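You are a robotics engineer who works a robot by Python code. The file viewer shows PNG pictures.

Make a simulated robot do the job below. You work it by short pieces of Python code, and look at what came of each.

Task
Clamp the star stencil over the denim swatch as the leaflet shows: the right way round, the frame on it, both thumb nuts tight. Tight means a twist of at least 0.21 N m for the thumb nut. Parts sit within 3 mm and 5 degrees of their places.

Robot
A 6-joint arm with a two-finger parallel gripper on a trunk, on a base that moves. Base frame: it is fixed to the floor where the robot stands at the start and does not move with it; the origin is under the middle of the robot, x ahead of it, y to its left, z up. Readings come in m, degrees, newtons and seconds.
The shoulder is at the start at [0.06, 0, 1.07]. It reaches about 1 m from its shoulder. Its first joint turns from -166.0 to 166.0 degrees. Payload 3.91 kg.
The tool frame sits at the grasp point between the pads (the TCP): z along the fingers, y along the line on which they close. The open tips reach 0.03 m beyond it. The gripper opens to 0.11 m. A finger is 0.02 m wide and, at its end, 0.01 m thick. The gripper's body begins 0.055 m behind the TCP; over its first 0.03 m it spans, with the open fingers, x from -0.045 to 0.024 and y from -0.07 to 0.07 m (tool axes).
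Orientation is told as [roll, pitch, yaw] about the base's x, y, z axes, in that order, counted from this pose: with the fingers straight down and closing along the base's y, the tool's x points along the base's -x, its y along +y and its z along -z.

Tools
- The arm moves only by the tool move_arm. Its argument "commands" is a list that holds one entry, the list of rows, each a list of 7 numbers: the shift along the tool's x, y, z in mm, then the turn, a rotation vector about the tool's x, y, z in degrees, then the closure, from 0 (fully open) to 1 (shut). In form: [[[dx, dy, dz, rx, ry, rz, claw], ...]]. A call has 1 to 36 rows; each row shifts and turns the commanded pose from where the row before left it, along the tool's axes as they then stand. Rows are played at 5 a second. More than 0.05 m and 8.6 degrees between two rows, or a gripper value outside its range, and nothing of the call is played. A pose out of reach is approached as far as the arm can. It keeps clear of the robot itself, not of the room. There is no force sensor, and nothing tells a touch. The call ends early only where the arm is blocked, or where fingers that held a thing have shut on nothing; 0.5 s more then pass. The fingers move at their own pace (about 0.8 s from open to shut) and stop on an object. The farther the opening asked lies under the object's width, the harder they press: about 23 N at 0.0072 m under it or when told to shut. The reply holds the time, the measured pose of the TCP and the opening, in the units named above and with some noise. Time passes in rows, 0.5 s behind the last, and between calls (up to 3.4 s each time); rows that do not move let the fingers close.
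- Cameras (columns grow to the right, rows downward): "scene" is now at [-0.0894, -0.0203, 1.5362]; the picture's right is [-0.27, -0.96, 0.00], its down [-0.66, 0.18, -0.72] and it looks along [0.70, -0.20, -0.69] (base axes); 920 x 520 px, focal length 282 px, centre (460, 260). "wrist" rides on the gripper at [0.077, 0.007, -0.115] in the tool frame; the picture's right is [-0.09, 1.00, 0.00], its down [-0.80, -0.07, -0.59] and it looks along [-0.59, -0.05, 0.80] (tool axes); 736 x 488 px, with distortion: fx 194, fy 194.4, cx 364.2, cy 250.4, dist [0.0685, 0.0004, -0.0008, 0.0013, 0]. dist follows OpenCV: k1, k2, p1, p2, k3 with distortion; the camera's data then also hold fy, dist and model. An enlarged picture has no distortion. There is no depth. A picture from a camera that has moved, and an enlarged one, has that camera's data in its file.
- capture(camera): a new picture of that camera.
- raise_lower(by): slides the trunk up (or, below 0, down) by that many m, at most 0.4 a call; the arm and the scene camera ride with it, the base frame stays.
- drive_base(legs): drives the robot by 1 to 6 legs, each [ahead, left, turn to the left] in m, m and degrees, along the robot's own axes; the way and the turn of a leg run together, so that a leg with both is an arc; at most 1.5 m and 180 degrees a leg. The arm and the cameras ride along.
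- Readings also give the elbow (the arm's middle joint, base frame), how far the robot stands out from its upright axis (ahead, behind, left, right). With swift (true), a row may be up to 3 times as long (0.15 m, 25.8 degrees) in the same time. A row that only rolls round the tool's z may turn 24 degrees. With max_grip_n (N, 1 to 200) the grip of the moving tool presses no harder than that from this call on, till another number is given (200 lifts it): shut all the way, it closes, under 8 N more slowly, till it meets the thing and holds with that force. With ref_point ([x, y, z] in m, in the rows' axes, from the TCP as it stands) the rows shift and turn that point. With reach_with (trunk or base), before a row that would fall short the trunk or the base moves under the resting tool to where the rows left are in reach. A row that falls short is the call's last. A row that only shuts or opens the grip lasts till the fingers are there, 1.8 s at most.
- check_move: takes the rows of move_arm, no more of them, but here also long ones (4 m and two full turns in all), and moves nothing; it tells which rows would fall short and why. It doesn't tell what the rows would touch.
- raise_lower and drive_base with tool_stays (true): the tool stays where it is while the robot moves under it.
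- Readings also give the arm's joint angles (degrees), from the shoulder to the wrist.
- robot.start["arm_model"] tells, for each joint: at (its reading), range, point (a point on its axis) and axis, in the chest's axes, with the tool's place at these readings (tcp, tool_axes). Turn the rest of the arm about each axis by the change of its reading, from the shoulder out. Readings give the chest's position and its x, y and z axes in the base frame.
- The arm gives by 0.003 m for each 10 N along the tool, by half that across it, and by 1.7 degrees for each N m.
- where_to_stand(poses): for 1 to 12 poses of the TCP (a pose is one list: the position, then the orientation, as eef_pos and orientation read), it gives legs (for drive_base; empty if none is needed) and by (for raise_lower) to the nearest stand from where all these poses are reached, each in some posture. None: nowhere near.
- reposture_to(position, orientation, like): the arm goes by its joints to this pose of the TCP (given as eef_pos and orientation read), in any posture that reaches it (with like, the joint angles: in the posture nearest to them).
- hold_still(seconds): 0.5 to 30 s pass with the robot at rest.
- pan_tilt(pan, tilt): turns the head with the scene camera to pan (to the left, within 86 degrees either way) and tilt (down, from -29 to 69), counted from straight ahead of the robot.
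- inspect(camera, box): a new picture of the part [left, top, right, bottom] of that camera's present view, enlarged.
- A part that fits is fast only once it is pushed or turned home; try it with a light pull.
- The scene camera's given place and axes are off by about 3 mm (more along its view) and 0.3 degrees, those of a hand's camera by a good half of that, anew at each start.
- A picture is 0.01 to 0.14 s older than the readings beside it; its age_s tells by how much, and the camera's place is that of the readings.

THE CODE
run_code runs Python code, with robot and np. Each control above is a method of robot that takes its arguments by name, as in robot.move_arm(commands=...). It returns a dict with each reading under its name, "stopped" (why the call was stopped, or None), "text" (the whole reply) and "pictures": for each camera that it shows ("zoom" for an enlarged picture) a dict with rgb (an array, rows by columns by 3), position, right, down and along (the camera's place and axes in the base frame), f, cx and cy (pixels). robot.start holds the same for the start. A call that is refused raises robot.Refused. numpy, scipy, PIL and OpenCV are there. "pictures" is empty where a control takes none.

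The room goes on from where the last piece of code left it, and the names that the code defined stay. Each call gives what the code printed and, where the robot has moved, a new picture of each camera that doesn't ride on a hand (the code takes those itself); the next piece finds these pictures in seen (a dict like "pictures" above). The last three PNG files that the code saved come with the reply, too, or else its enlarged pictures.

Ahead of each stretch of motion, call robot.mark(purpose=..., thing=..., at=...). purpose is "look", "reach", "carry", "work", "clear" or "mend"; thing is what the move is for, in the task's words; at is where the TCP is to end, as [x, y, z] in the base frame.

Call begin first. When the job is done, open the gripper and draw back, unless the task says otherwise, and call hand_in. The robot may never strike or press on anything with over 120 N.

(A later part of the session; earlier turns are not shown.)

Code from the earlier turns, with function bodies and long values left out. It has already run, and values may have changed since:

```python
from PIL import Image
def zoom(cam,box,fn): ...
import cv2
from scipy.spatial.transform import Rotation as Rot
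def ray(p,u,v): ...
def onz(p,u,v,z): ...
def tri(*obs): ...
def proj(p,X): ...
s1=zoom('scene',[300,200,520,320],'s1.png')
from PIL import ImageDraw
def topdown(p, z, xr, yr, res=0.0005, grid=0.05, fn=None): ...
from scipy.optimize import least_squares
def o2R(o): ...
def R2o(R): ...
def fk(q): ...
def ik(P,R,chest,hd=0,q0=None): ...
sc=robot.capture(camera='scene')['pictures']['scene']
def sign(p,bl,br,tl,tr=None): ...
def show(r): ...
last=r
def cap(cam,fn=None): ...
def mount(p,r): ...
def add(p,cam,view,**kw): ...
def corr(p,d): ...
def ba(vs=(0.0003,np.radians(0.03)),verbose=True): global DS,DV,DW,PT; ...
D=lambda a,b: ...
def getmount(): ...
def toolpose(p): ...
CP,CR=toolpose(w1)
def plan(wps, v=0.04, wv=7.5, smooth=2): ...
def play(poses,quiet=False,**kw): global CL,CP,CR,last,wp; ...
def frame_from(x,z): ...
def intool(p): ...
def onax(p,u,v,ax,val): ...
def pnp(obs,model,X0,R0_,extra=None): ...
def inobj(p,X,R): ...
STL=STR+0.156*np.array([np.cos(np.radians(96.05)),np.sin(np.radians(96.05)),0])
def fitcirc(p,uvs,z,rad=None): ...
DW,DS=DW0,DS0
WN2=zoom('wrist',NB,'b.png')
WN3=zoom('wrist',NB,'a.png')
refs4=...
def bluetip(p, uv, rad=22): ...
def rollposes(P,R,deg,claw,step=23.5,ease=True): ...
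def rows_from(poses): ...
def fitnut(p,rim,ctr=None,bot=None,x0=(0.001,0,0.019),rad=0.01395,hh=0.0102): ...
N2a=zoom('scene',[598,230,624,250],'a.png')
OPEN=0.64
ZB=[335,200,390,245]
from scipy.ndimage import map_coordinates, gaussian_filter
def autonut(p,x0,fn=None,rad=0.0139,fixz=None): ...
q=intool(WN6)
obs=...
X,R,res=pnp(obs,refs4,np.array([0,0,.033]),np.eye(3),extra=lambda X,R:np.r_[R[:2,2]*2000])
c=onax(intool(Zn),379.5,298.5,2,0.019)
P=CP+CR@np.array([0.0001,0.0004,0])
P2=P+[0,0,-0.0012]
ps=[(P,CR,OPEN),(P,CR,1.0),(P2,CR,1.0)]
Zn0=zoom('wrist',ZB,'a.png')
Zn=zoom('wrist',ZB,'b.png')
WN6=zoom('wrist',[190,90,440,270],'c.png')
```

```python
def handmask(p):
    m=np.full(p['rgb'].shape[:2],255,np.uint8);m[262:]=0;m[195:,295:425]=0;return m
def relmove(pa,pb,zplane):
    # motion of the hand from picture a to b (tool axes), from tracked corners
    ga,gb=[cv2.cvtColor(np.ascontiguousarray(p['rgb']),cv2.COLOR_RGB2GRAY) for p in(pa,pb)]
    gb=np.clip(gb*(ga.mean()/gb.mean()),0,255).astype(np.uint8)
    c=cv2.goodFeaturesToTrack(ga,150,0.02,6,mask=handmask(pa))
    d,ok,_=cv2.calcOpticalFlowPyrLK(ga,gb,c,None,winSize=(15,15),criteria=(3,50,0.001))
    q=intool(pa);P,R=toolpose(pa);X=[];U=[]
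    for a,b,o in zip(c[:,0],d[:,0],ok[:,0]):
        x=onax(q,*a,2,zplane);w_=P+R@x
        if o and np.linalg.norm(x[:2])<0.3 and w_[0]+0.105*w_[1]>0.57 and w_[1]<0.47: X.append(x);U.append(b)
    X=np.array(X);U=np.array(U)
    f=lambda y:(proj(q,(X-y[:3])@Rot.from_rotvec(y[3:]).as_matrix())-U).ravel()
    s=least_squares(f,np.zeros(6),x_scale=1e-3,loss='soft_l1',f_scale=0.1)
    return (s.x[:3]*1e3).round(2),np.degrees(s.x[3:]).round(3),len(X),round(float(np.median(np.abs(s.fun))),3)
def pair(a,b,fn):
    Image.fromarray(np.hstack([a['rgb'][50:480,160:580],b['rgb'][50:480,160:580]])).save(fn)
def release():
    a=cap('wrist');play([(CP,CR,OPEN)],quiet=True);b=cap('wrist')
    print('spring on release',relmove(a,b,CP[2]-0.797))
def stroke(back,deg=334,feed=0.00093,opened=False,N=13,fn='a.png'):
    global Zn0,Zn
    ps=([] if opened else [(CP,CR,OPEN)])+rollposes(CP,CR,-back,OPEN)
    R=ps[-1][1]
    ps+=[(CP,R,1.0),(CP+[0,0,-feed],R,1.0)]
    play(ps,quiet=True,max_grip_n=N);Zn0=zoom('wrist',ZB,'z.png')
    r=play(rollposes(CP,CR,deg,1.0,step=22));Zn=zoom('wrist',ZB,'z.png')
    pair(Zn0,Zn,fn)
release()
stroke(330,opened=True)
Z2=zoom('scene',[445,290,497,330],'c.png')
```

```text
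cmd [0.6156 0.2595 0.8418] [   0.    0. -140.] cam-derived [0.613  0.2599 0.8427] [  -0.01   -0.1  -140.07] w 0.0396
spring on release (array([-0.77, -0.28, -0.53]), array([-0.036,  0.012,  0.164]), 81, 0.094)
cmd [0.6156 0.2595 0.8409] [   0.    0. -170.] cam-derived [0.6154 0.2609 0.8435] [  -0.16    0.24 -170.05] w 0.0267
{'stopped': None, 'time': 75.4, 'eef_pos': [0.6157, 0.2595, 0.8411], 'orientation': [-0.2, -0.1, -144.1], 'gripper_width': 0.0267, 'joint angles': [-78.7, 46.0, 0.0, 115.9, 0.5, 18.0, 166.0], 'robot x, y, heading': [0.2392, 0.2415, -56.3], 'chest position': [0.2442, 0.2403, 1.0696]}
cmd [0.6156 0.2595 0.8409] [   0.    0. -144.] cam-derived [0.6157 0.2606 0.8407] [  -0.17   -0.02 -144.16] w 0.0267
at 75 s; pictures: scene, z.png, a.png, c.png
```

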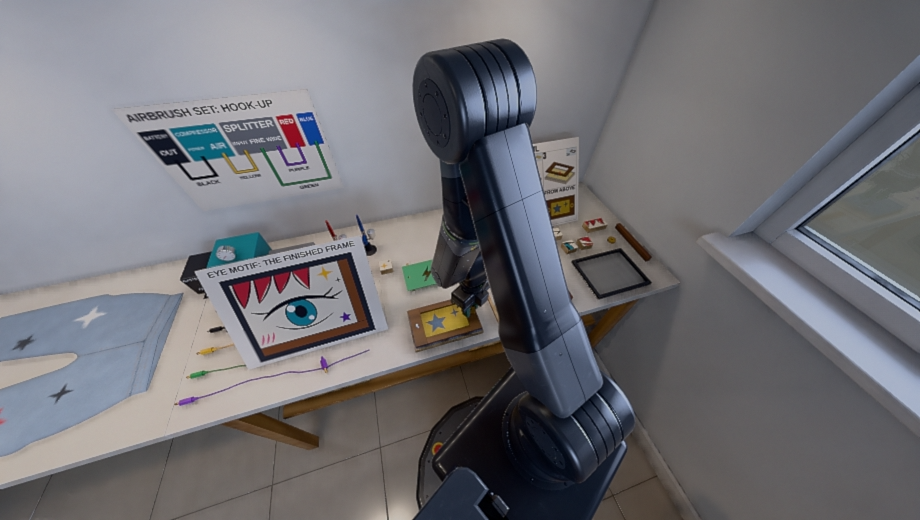

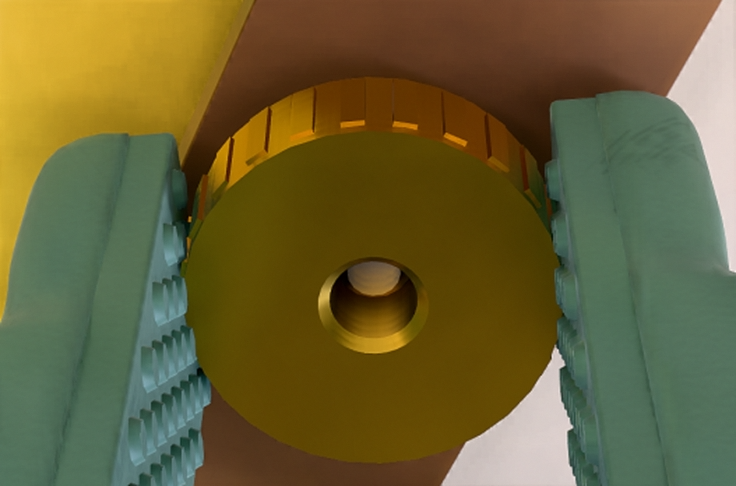

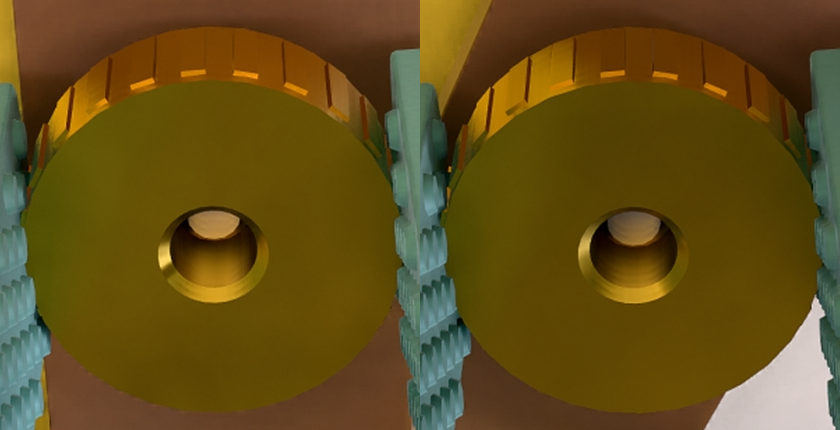

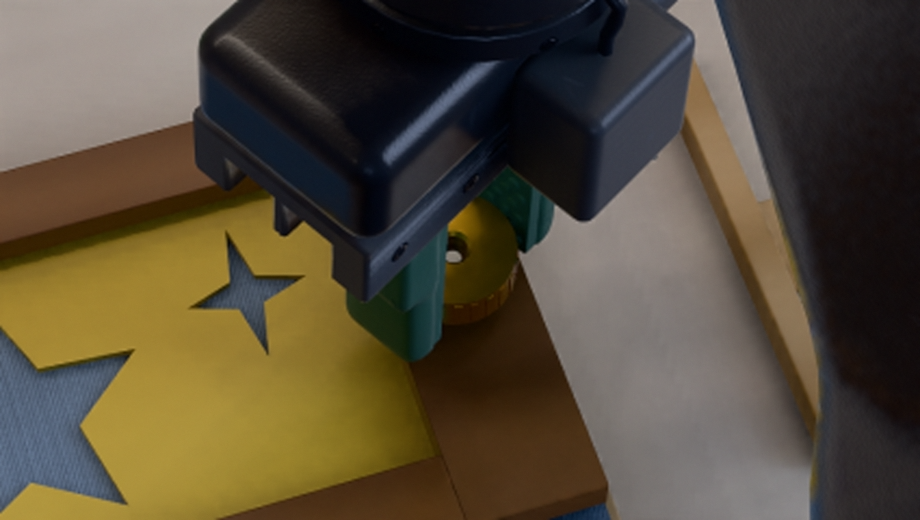

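```python
def zq(cam,box): return robot.inspect(camera=cam,box=box)['pictures']['zoom']
def stroke(back,deg=334,feed=0.00093,opened=False,N=13,fn='a.png'):
    global Zn0,Zn
    ps=([] if opened else [(CP,CR,OPEN)])+rollposes(CP,CR,-back,OPEN)
    R=ps[-1][1]
    ps+=[(CP,R,1.0)]+([(CP+[0,0,-feed],R,1.0)] if feed else [])
    play(ps,quiet=True,max_grip_n=N);Zn0=zq('wrist',ZB)
    r=play(rollposes(CP,CR,deg,1.0,step=22));Zn=zq('wrist',ZB)
    pair(Zn0,Zn,fn)
release()
stroke(334,opened=True)
Z2=zoom('scene',[445,290,497,330],'c.png')
```

```text
cmd [0.6156 0.2595 0.8409] [   0.    0. -144.] cam-derived [0.6133 0.2608 0.8419] [  -0.1     0.03 -144.2 ] w 0.0396
spring on release (array([-0.7 , -0.19, -0.65]), array([-0.027, -0.023,  0.175]), 79, 0.078)
cmd [0.6156 0.2595 0.8399] [   0.    0. -170.] cam-derived [0.6147 0.2595 0.8404] [  -0.06    0.22 -170.01] w 0.0266
{'stopped': None, 'time': 85.1, 'eef_pos': [0.6115, 0.259, 0.8399], 'orientation': [-0.1, -0.2, -144.1], 'gripper_width': 0.0267, 'joint angles': [-78.8, 46.2, 0.0, 115.9, 0.3, 17.9, 166.4], 'robot x, y, heading': [0.2392, 0.2415, -56.3], 'chest position': [0.2439, 0.24, 1.0697]}
cmd [0.6156 0.2595 0.8399] [   0.    0. -144.] cam-derived [0.6139 0.2598 0.8396] [  -0.06   -0.15 -144.18] w 0.0267
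at 85 s; pictures: scene, a.png, c.png
```

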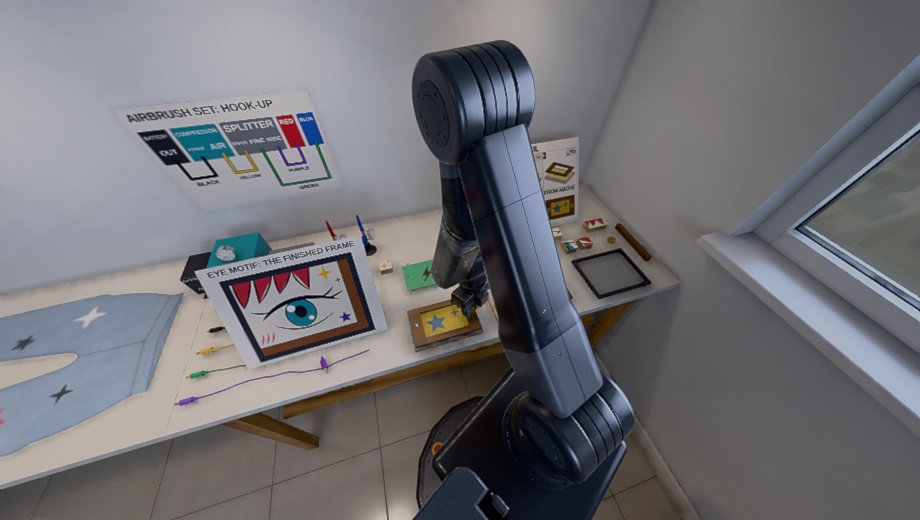

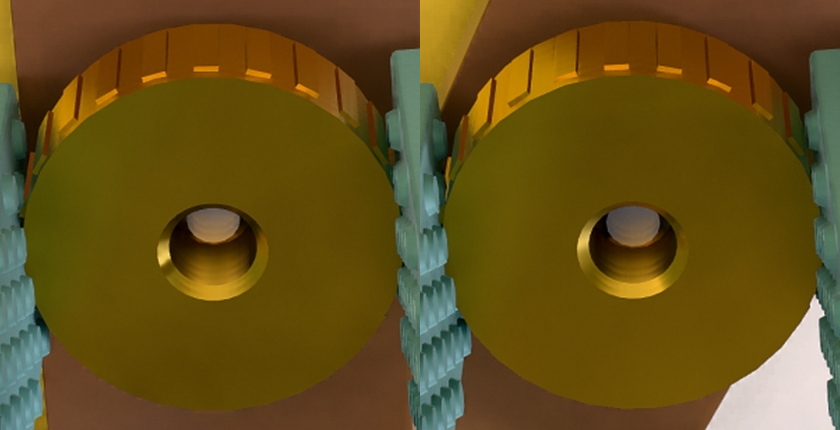

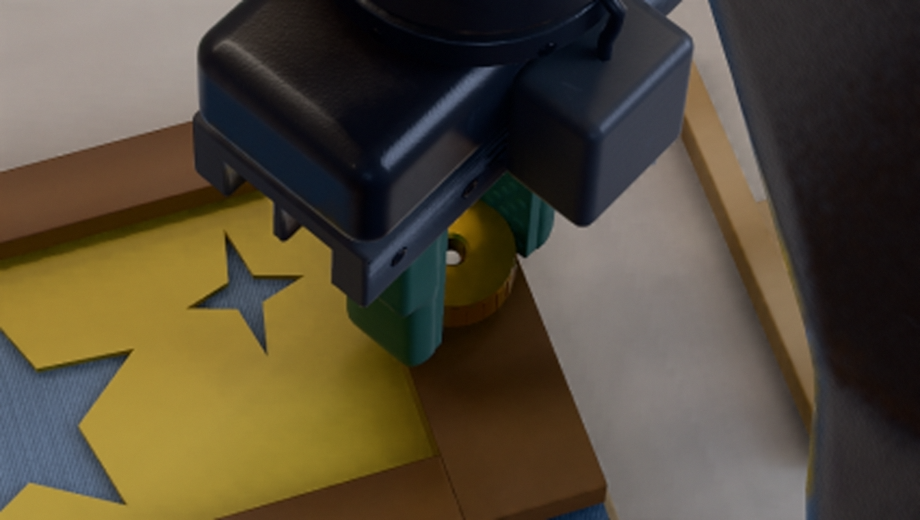

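```python
release()
Zn1=zq('wrist',ZB);pair(Zn,Zn1,'a.png')
WN6=zoom('wrist',[190,90,440,270],'b.png')
Z2=zoom('scene',[445,290,497,330],'c.png')
```

```text
cmd [0.6156 0.2595 0.8399] [   0.    0. -144.] cam-derived [0.6146 0.2615 0.8398] [  -0.04   -0.16 -144.33] w 0.0395
spring on release (array([ 0.35, -0.9 ,  0.45]), array([-0.014, -0.063,  0.294]), 74, 0.073)
at 86 s; pictures: scene, a.png, b.png, c.png
```

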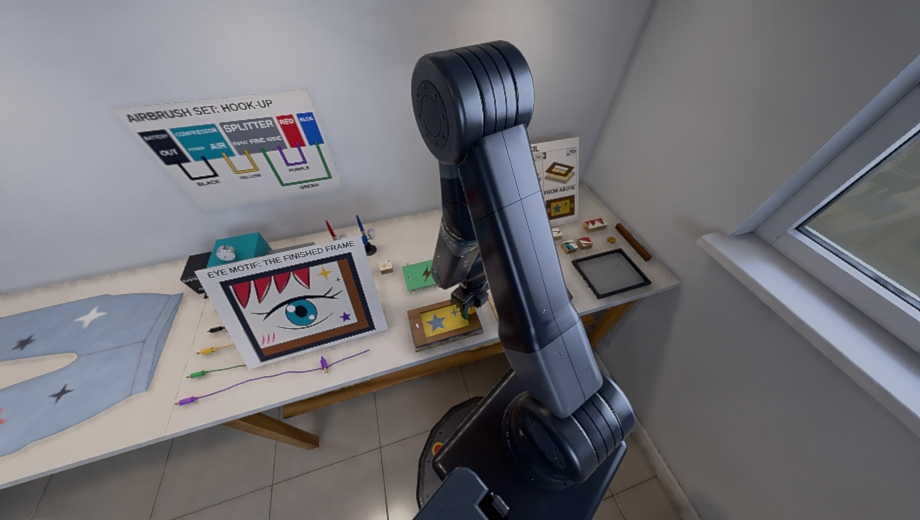

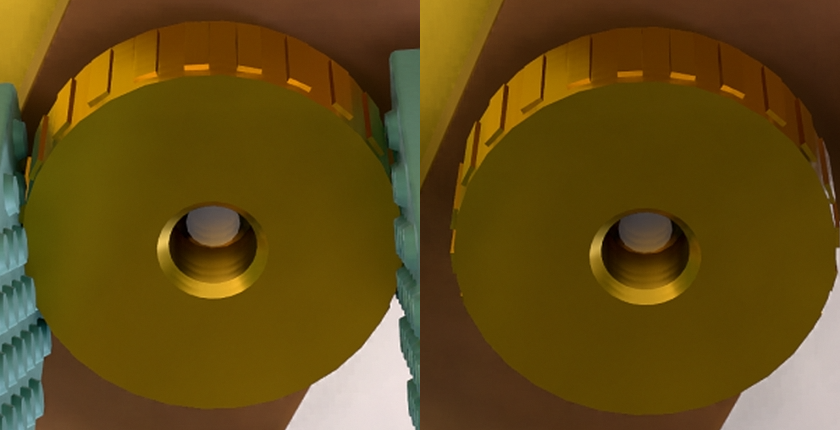

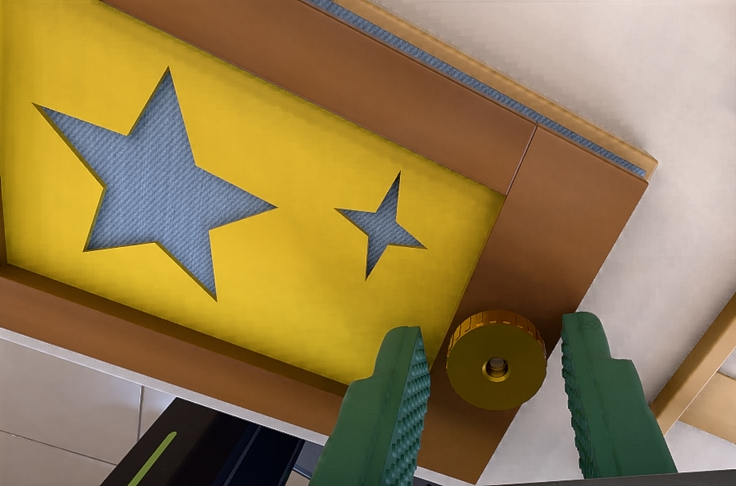

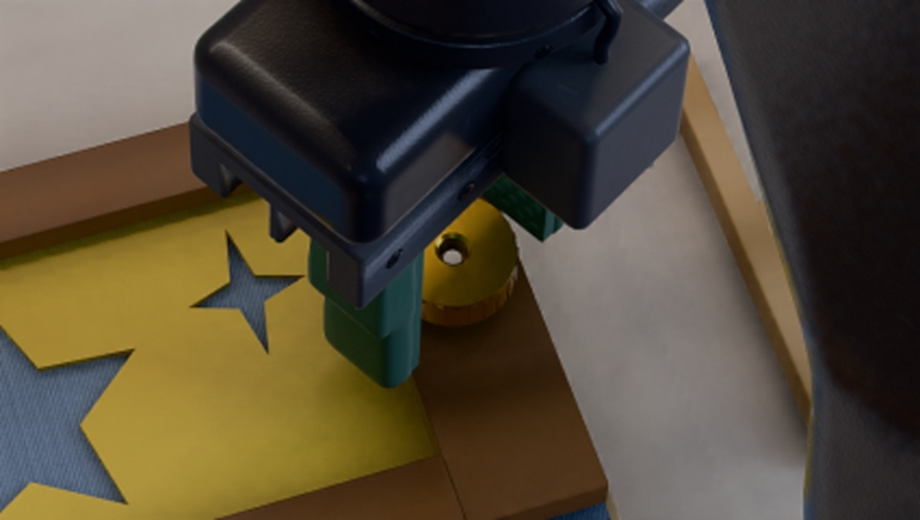

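```python
def knurl(p):
    # phase of the 24 ribs (deg, in the hand frame, + = clockwise from above)
    c,_,_=autonut(p,(0.0006,0,0.0184),fixz=0.0184);q=intool(p)
    a=np.radians(np.arange(-37.5,37.5,0.1));g=p['rgb'].astype(float)[...,:2].sum(2);prof=0
    for dz in np.linspace(0.003,0.008,8):
        uv=proj(q,c+np.stack([0.0141*np.cos(a),0.0141*np.sin(a),dz+0*a],1))
        prof=prof+map_coordinates(g,[uv[:,1],uv[:,0]],order=1)
    prof=np.log(prof);d=np.maximum(gaussian_filter(prof,12)-prof,0)**2
    return round(float(np.degrees(np.angle((d*np.exp(24j*a)).sum()))/24),2)
print(knurl(Zn0),knurl(Zn),knurl(Zn1))
ps=rollposes(CP,CR,-80,OPEN); ps+=[(CP,ps[-1][1],1.0)]
play(ps,quiet=True,max_grip_n=20);Ka=zq('wrist',ZB)
r=play(rollposes(CP,CR,12,1.0,step=6));Kb=zq('wrist',ZB)
print(knurl(Ka),knurl(Kb));pair(Ka,Kb,'a.png')
```

```text
7.15 3.85 3.73
cmd [0.6156 0.2595 0.8399] [  0.   0. -64.] cam-derived [0.6141 0.2592 0.8399] [  0.03  -0.18 -64.08] w 0.0266
{'stopped': None, 'time': 88.9, 'eef_pos': [0.6136, 0.2566, 0.8389], 'orientation': [0.2, 0.0, -75.9], 'gripper_width': 0.0266, 'joint angles': [-78.7, 46.3, 0.0, 116.3, 0.0, 17.2, 98.3], 'robot x, y, heading': [0.2392, 0.2416, -56.3], 'chest position': [0.2442, 0.2404, 1.0696]}
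cmd [0.6156 0.2595 0.8399] [  0.   0. -76.] cam-derived [0.6153 0.2605 0.8389] [  0.13   0.01 -75.97] w 0.0266
2.67 2.99
at 89 s; pictures: scene, a.png
```

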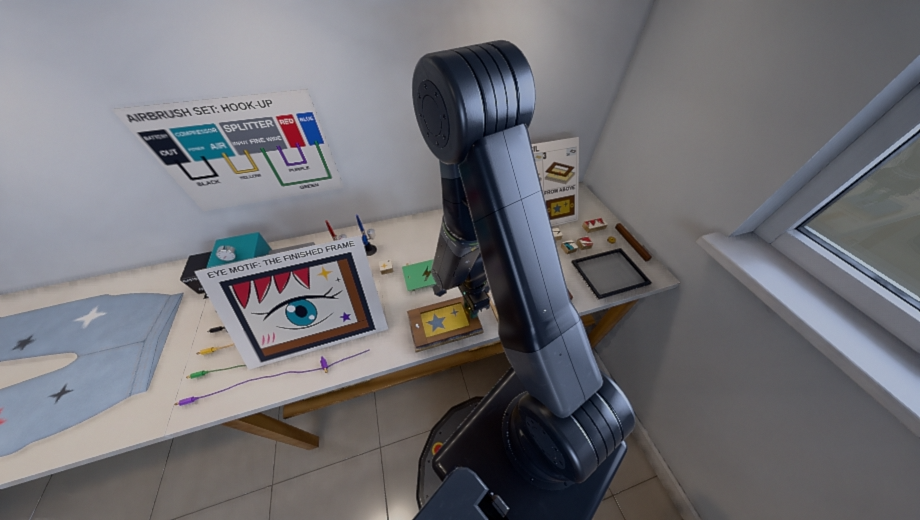

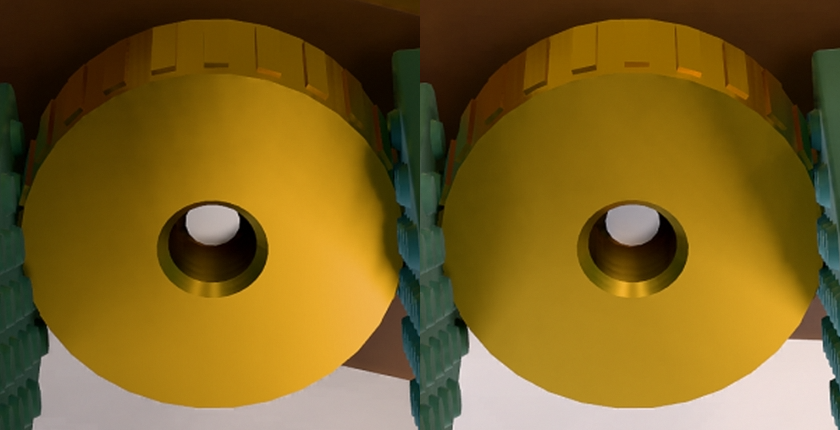

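```python
Ka=Kb
r=play(rollposes(CP,CR,37,1.0,step=10));Kb=zq('wrist',ZB)
print(knurl(Ka),knurl(Kb));pair(Ka,Kb,'a.png')
```

```text
{'stopped': None, 'time': 90.3, 'eef_pos': [0.6134, 0.2566, 0.8388], 'orientation': [0.0, 0.2, -113.1], 'gripper_width': 0.0266, 'joint angles': [-78.6, 46.3, 0.0, 116.0, 0.4, 17.5, 135.0], 'robot x, y, heading': [0.2391, 0.2416, -56.3], 'chest position': [0.2438, 0.2404, 1.0697]}
cmd [0.6156 0.2595 0.8399] [   0.    0. -113.] cam-derived [0.615  0.2591 0.8387] [   0.03    0.16 -113.11] w 0.0266
2.99 -5.47
at 90 s; pictures: scene, a.png
```

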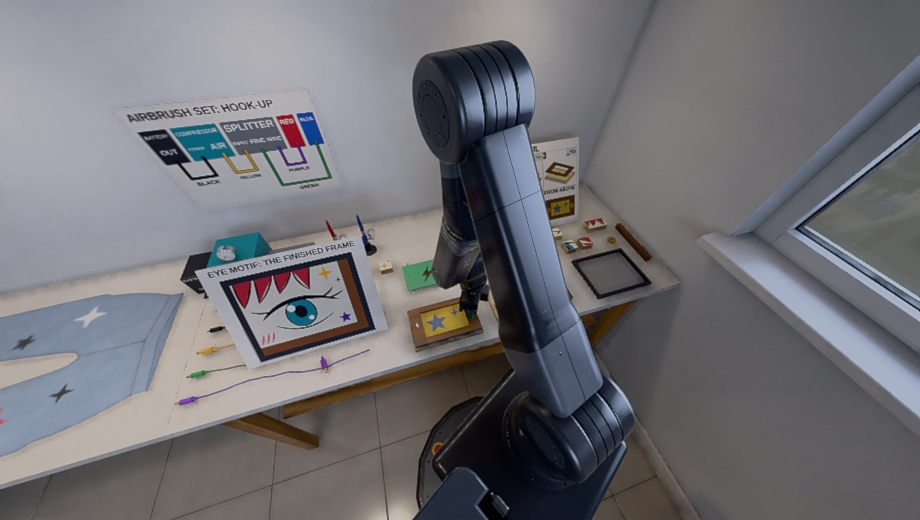

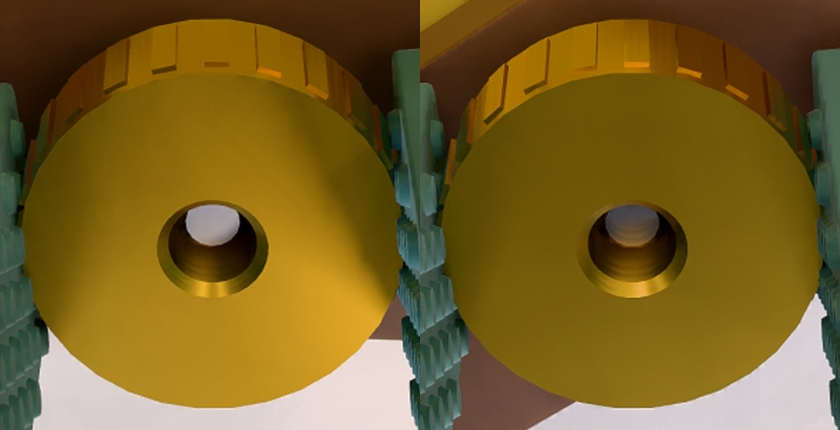

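```python
Ka=Kb
r=play(rollposes(CP,CR,32.5,1.0,step=12));Kb=zq('wrist',ZB)
pair(Ka,Kb,'a.png')
Z2=zoom('scene',[398,282,500,354],'c.png')
```

```text
{'stopped': None, 'time': 91.4, 'eef_pos': [0.6132, 0.2568, 0.8387], 'orientation': [-0.1, -0.1, -145.5], 'gripper_width': 0.0266, 'joint angles': [-78.7, 46.3, 0.0, 116.0, 0.4, 17.6, 167.6], 'robot x, y, heading': [0.2392, 0.2416, -56.3], 'chest position': [0.2438, 0.2405, 1.0697]}
cmd [0.6156 0.2595 0.8399] [   0.     0.  -145.5] cam-derived [0.6136 0.2606 0.8394] [  -0.06   -0.   -145.65] w 0.0266
at 91 s; pictures: scene, a.png, c.png
```

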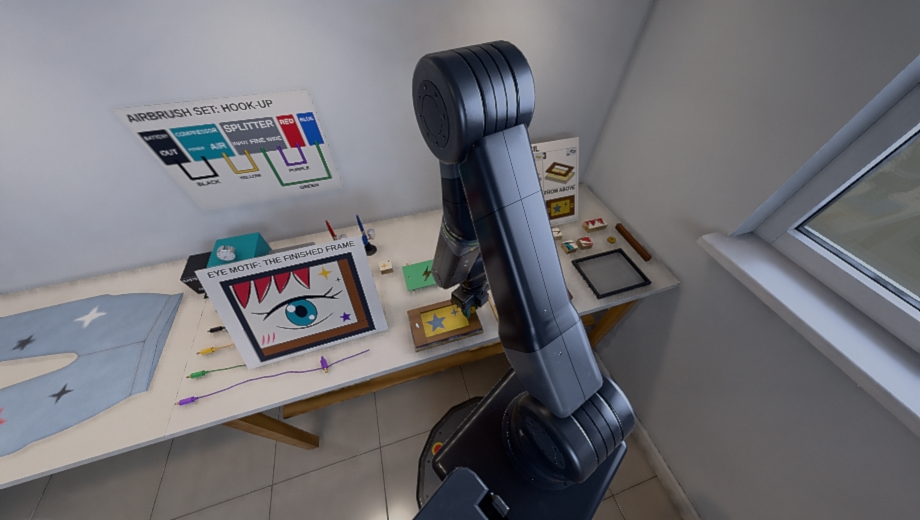

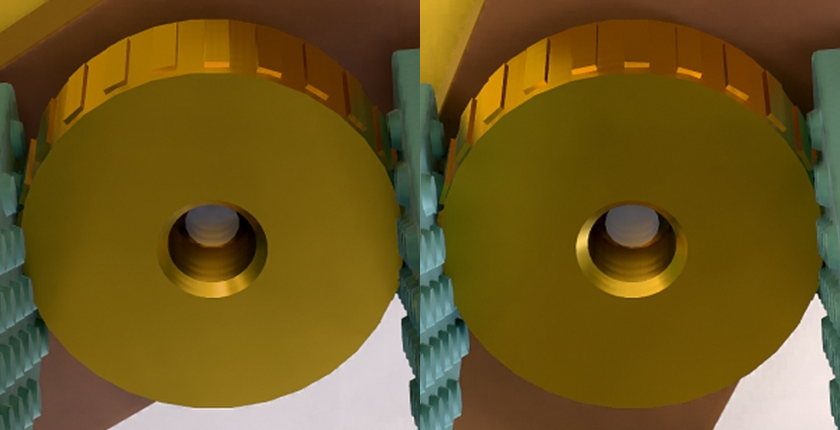

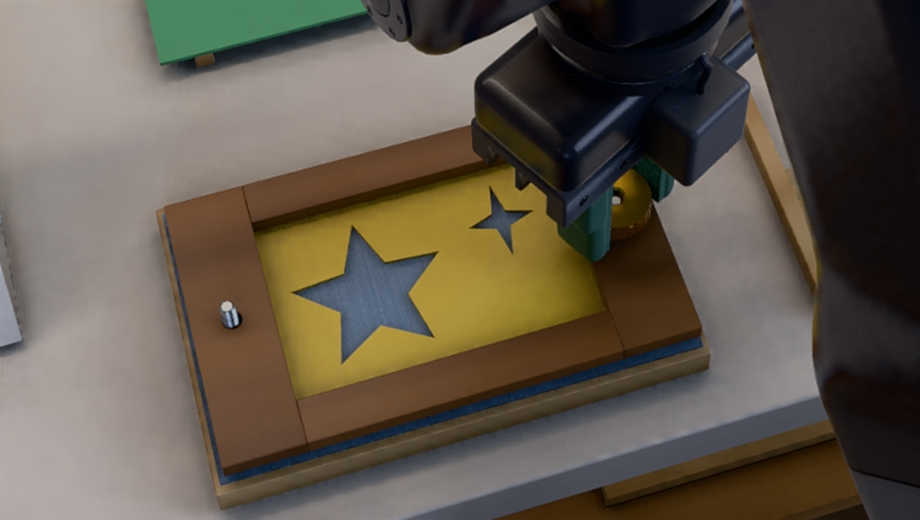

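```python
release()
stroke(334,deg=112,feed=0.0006,opened=True,N=17)
```

```text
cmd [0.6156 0.2595 0.8399] [   0.     0.  -145.5] cam-derived [0.6148 0.2587 0.8396] [  -0.08    0.   -145.72] w 0.0397
spring on release (array([ 0.43,  0.85, -0.67]), array([ 0.006, -0.001,  0.178]), 80, 0.088)
cmd [0.6156 0.2595 0.8393] [   0.     0.  -171.5] cam-derived [0.6127 0.2605 0.8395] [  -0.12   -0.14 -171.26] w 0.0268
{'stopped': None, 'time': 98.6, 'eef_pos': [0.6146, 0.2596, 0.8405], 'orientation': [-0.1, -0.1, 76.4], 'gripper_width': 0.0267, 'joint angles': [-78.8, 46.3, 0.0, 116.1, 0.3, 17.4, -54.3], 'robot x, y, heading': [0.2392, 0.2416, -56.3], 'chest position': [0.2442, 0.2407, 1.0697]}
cmd [0.6156 0.2595 0.8393] [ 0.   0.  76.5] cam-derived [0.6134 0.2605 0.8393] [ 0.   -0.01 76.47] w 0.0267
at 99 s; pictures: scene, a.png
```

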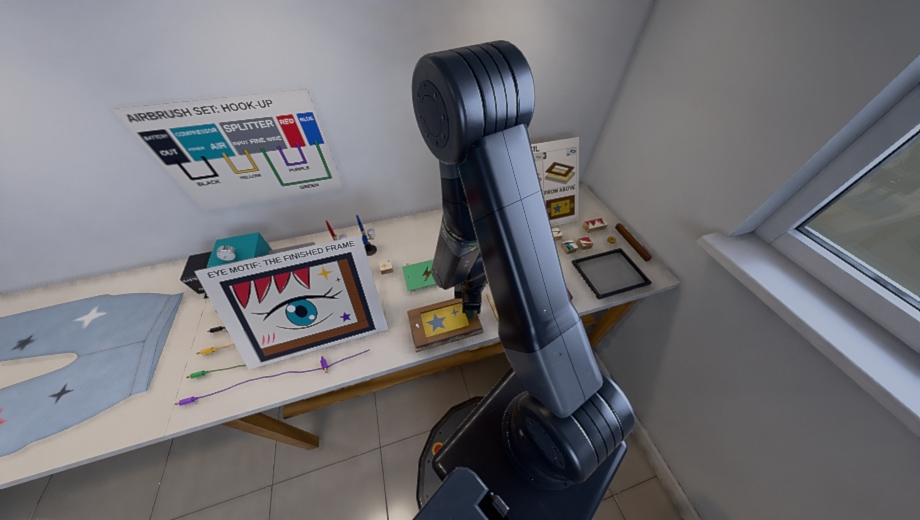

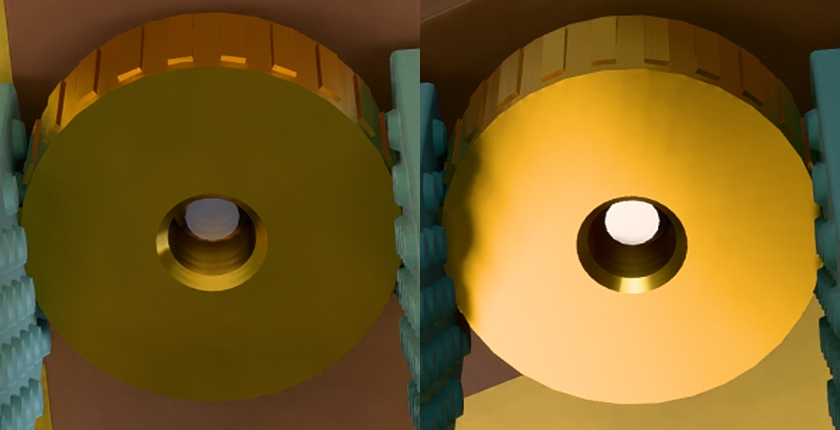

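```python
Ka=Zn
r=play(rollposes(CP,CR,112,1.0,step=20));Kb=zq('wrist',ZB)
pair(Ka,Kb,'a.png')
```

```text
{'stopped': None, 'time': 100.3, 'eef_pos': [0.6136, 0.2586, 0.8391], 'orientation': [0.1, -0.3, -35.8], 'gripper_width': 0.0267, 'joint angles': [-78.8, 46.3, 0.0, 116.4, -0.6, 16.9, 58.8], 'robot x, y, heading': [0.2391, 0.2416, -56.3], 'chest position': [0.2442, 0.2404, 1.0696]}
cmd [0.6156 0.2595 0.8393] [  0.    0.  -35.5] cam-derived [0.6149 0.2593 0.8392] [  0.2   -0.34 -35.78] w 0.0267
at 100 s; pictures: scene, a.png
```

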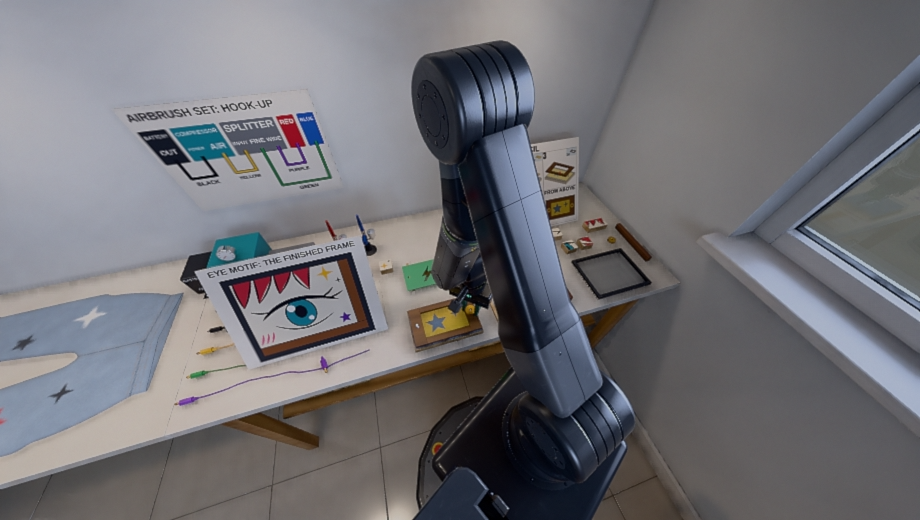

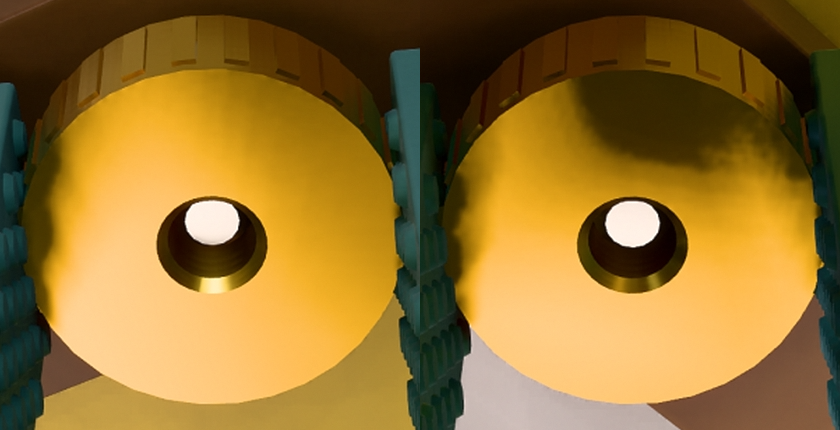

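```python
Ka=Kb
r=play(rollposes(CP,CR,110,1.0,step=20));Kb=zq('wrist',ZB)
pair(Ka,Kb,'a.png')
```

```text
{'stopped': None, 'time': 102.1, 'eef_pos': [0.6133, 0.2592, 0.839], 'orientation': [-0.1, -0.3, -145.4], 'gripper_width': 0.0267, 'joint angles': [-78.8, 46.4, 0.0, 116.0, -0.1, 17.6, 168.0], 'robot x, y, heading': [0.2391, 0.2415, -56.3], 'chest position': [0.2439, 0.2402, 1.0697]}
cmd [0.6156 0.2595 0.8393] [   0.     0.  -145.5] cam-derived [0.6136 0.2592 0.8387] [   0.02   -0.28 -145.36] w 0.0267
at 102 s; pictures: scene, a.png
```

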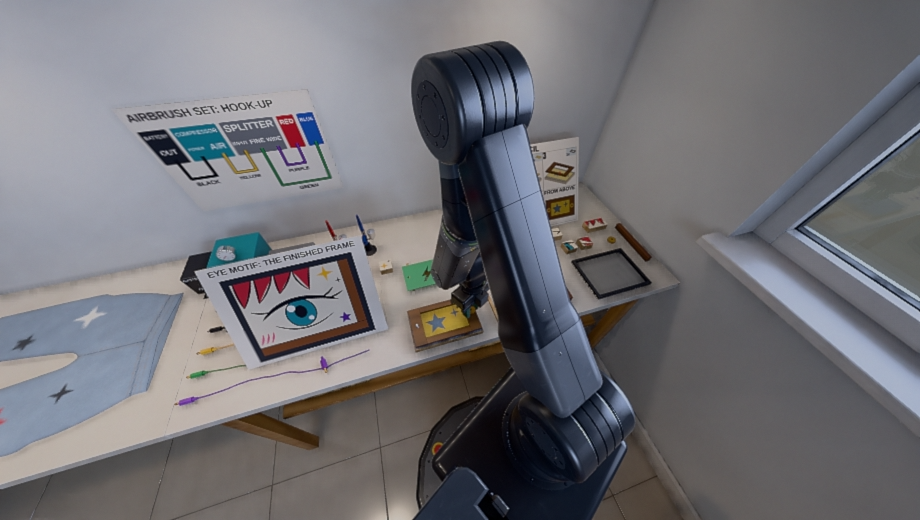

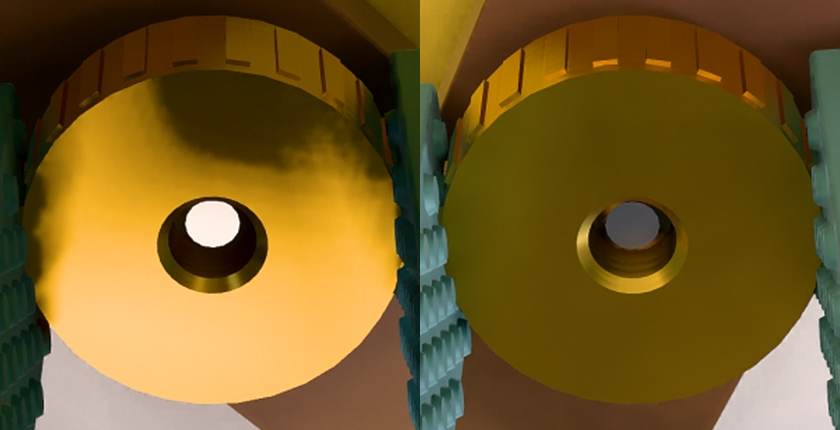

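```python
release()
stroke(334,deg=112,feed=0.0007,opened=True,N=17)
```

```text
cmd [0.6156 0.2595 0.8393] [   0.     0.  -145.5] cam-derived [0.6149 0.2608 0.8393] [  -0.27    0.19 -145.48] w 0.0395
spring on release (array([ 0.33, -0.1 , -0.08]), array([0.297, 0.366, 0.045]), 90, 0.107)
cmd [0.6156 0.2595 0.8386] [   0.     0.  -171.5] cam-derived [0.6133 0.2599 0.8385] [  -0.25   -0.09 -171.47] w 0.0265
{'stopped': None, 'time': 109.6, 'eef_pos': [0.6149, 0.2592, 0.8384], 'orientation': [-0.1, -0.1, 76.8], 'gripper_width': 0.0272, 'joint angles': [-78.8, 46.4, 0.0, 116.2, 0.0, 17.2, -54.2], 'robot x, y, heading': [0.2392, 0.2415, -56.3], 'chest position': [0.2442, 0.2403, 1.0696]}
cmd [0.6156 0.2595 0.8386] [ 0.   0.  76.5] cam-derived [0.6147 0.2603 0.8394] [-0.13 -0.07 76.58] w 0.0272
at 110 s; pictures: scene, a.png
```

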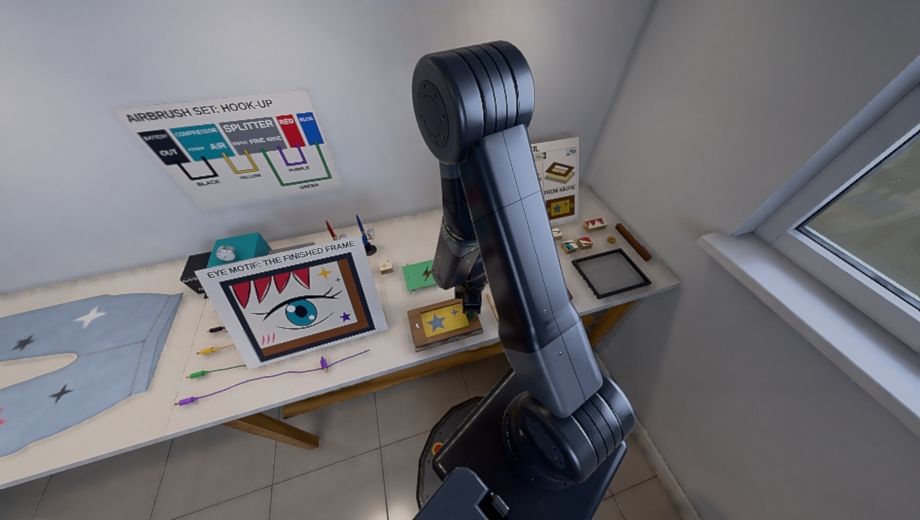

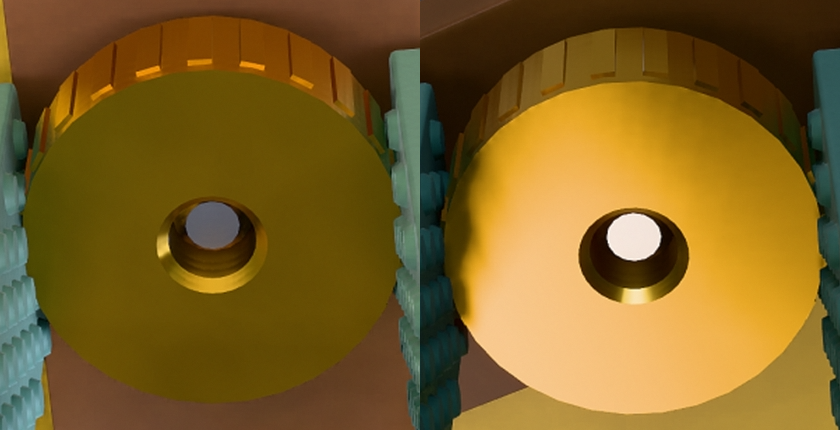

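```python
Ka=Zn
r=play(rollposes(CP,CR,11,1.0,step=4,ease=False),max_grip_n=200);Kb=zq('wrist',ZB)
pair(Ka,Kb,'a.png')
PB=cap('wrist'); 
Z2=zoom('scene',[398,282,500,354],'c.png')
```

```text
{'stopped': None, 'time': 110.6, 'eef_pos': [0.6146, 0.2594, 0.8383], 'orientation': [-0.2, 0.0, 65.8], 'gripper_width': 0.0271, 'joint angles': [-79.0, 46.4, 0.0, 116.4, -0.8, 17.0, -42.5], 'robot x, y, heading': [0.2391, 0.2415, -56.3], 'chest position': [0.2441, 0.2401, 1.0697]}
cmd [0.6156 0.2595 0.8386] [ 0.   0.  65.5] cam-derived [0.6148 0.2599 0.8382] [-0.29  0.14 65.9 ] w 0.0271
at 111 s; pictures: scene, a.png, c.png
```

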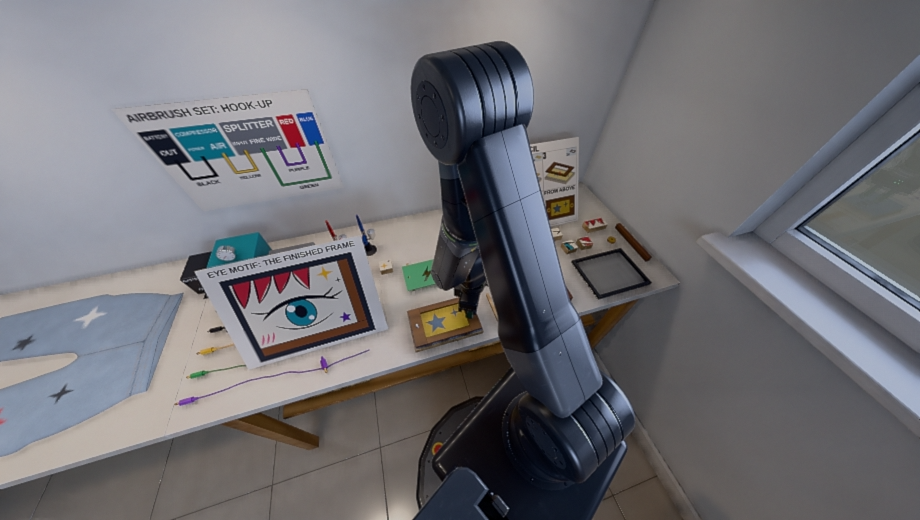

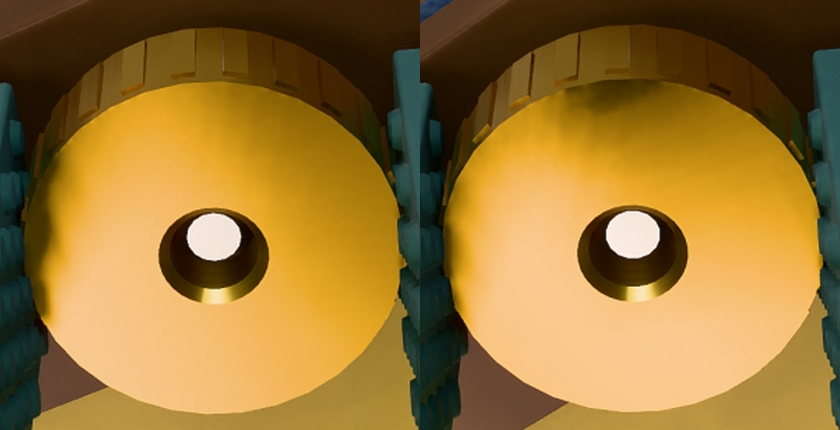

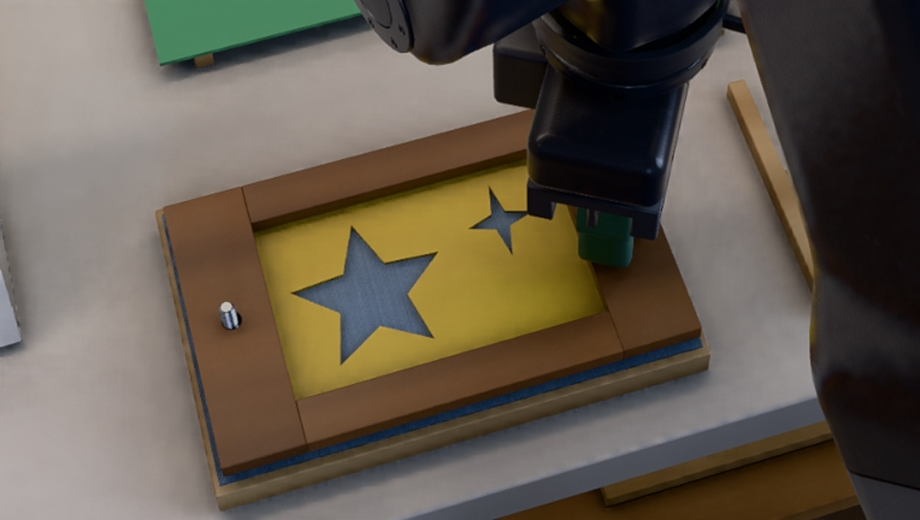

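```python
robot.mark(purpose='clear',thing='thumb nut',at=(CP+[0,0,0.05]).tolist())
release()
NUT_CMD=CP.copy()
Kc=zq('wrist',ZB);pair(Kb,Kc,'a.png')
cap('wrist','b.png')
N2v=zoom('scene',[570,205,670,275],'c.png')
print(onz(corr(N2a,DS),476,245,0.7932),PT['n2'])
ch=np.array(last['chest position'])
for y in (80,96,110,125):
    print(y,ik((0.811,-0.309,0.812),o2R([0,0,y]),ch,-56.3,[-20,70,0,40,0,60,-100]))
print(ik((STL[0],STL[1],0.843),o2R([0,0,210]),ch,-56.3,[-100,45,0,110,0,20,-160]))
topdown(corr(s1,DS),0.78,(0.55,1.1),(-0.5,-0.05),res=0.0007,fn='d.png')
```

```text
cmd [0.6156 0.2595 0.8386] [ 0.   0.  65.5] cam-derived [0.6148 0.2618 0.8372] [-0.21  0.13 65.37] w 0.0397
spring on release (array([-0.26,  0.09,  1.17]), array([0.063, 0.092, 0.508]), 56, 0.142)
[ 0.8106 -0.3094  0.7932] [ 0.8107 -0.309   0.7936]
80 (array([ -18.3858,   79.5885,    0.    ,   32.2967,   -0.0496,   68.1741,
       -117.9022]), np.float64(2.343432364210575e-10))
96 (array([ -18.3874,   79.5907,    0.    ,   32.2915,   -0.0496,   68.1769,
       -133.9006]), np.float64(1.2033288549099924e-09))
110 (array([ -18.3891,   79.5918,    0.    ,   32.289 ,   -0.0495,   68.1782,
       -147.8989]), np.float64(6.02820615186424e-11))
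125 (array([ -18.391 ,   79.5921,    0.    ,   32.2885,   -0.0494,   68.1784,
       -162.897 ]), np.float64(4.865504019510487e-09))
(array([-100.6761,   47.7369,    0.    ,  107.8168,    0.1423,   24.4991,
       -165.7585]), np.float64(1.1077207423803075e-08))
at 112 s; pictures: scene, b.png, c.png, d.png
```

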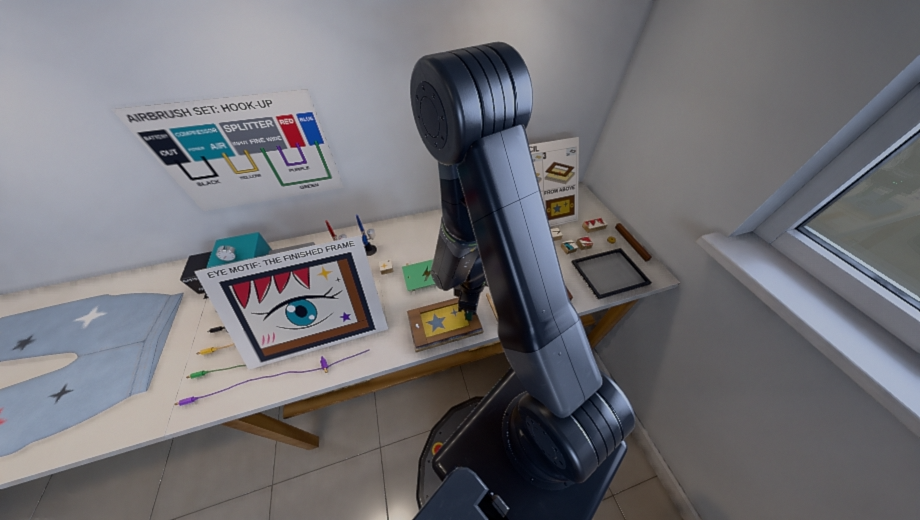

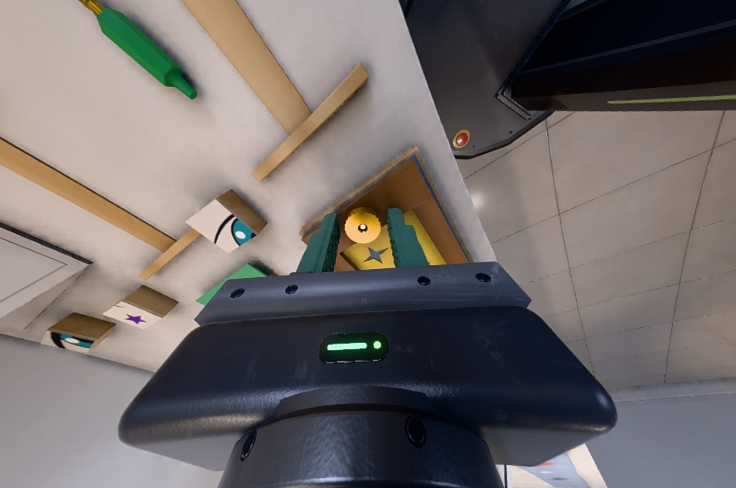

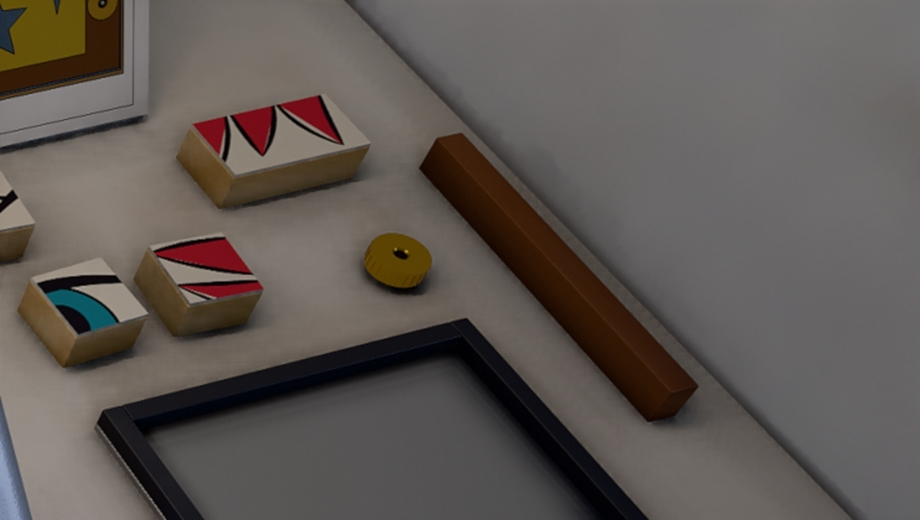

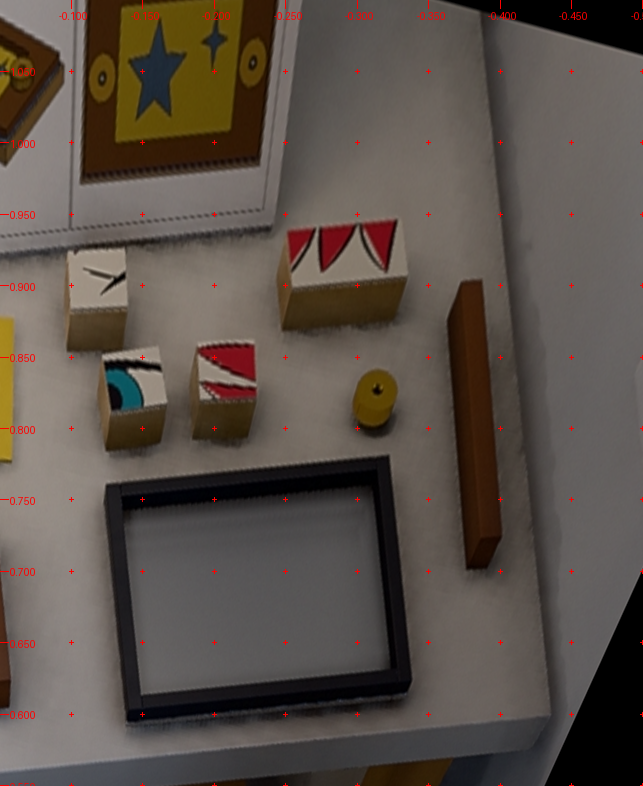

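```python
print('sill',tri((sc,508,217),(seen['scene'],700,235)))
N2=np.array([0.8107,-0.3092])
RN=o2R([0,0,18]); pre=np.array([N2[0]+0.0005,N2[1],0.849])
wps=[(CP+[0,0,0.05],CR,OPEN),((0.66,0.14,0.905),o2R([0,0,54]),0.6),((0.795,-0.27,0.9),RN,0.56),((pre[0],pre[1],0.88),RN,0.56),(pre,RN,0.56)]
ps=plan(wps,v=0.04,wv=8.2);print(len(ps))
print(robot.check_move(commands=[rows_from(ps)])['text'])
robot.mark(purpose='reach',thing='second thumb nut',at=[N2[0],N2[1],0.812])
r=play(ps)
cap('wrist','a.png')
WN=zoom('wrist',[310,160,420,240],'b.png')
```

```text
sill (array([ 0.6423, -0.3968,  0.9723]), [0.0014381439957489466, 0.0014381439957490167])
19
every row is in reach
{'stopped': None, 'time': 117.4, 'eef_pos': [0.809, -0.3091, 0.8494], 'orientation': [0.2, 0.1, 18.1], 'gripper_width': 0.0471, 'joint angles': [-18.3, 75.6, 0.0, 34.2, 0.1, 70.2, -56.2], 'robot x, y, heading': [0.2391, 0.2416, -56.3], 'chest position': [0.2446, 0.2374, 1.0698]}
cmd [ 0.8112 -0.3092  0.849 ] [ 0.  0. 18.] cam-derived [ 0.811  -0.3075  0.8502] [ 0.1  -0.02 18.16] w 0.0471
at 117 s; pictures: scene, a.png, b.png
```

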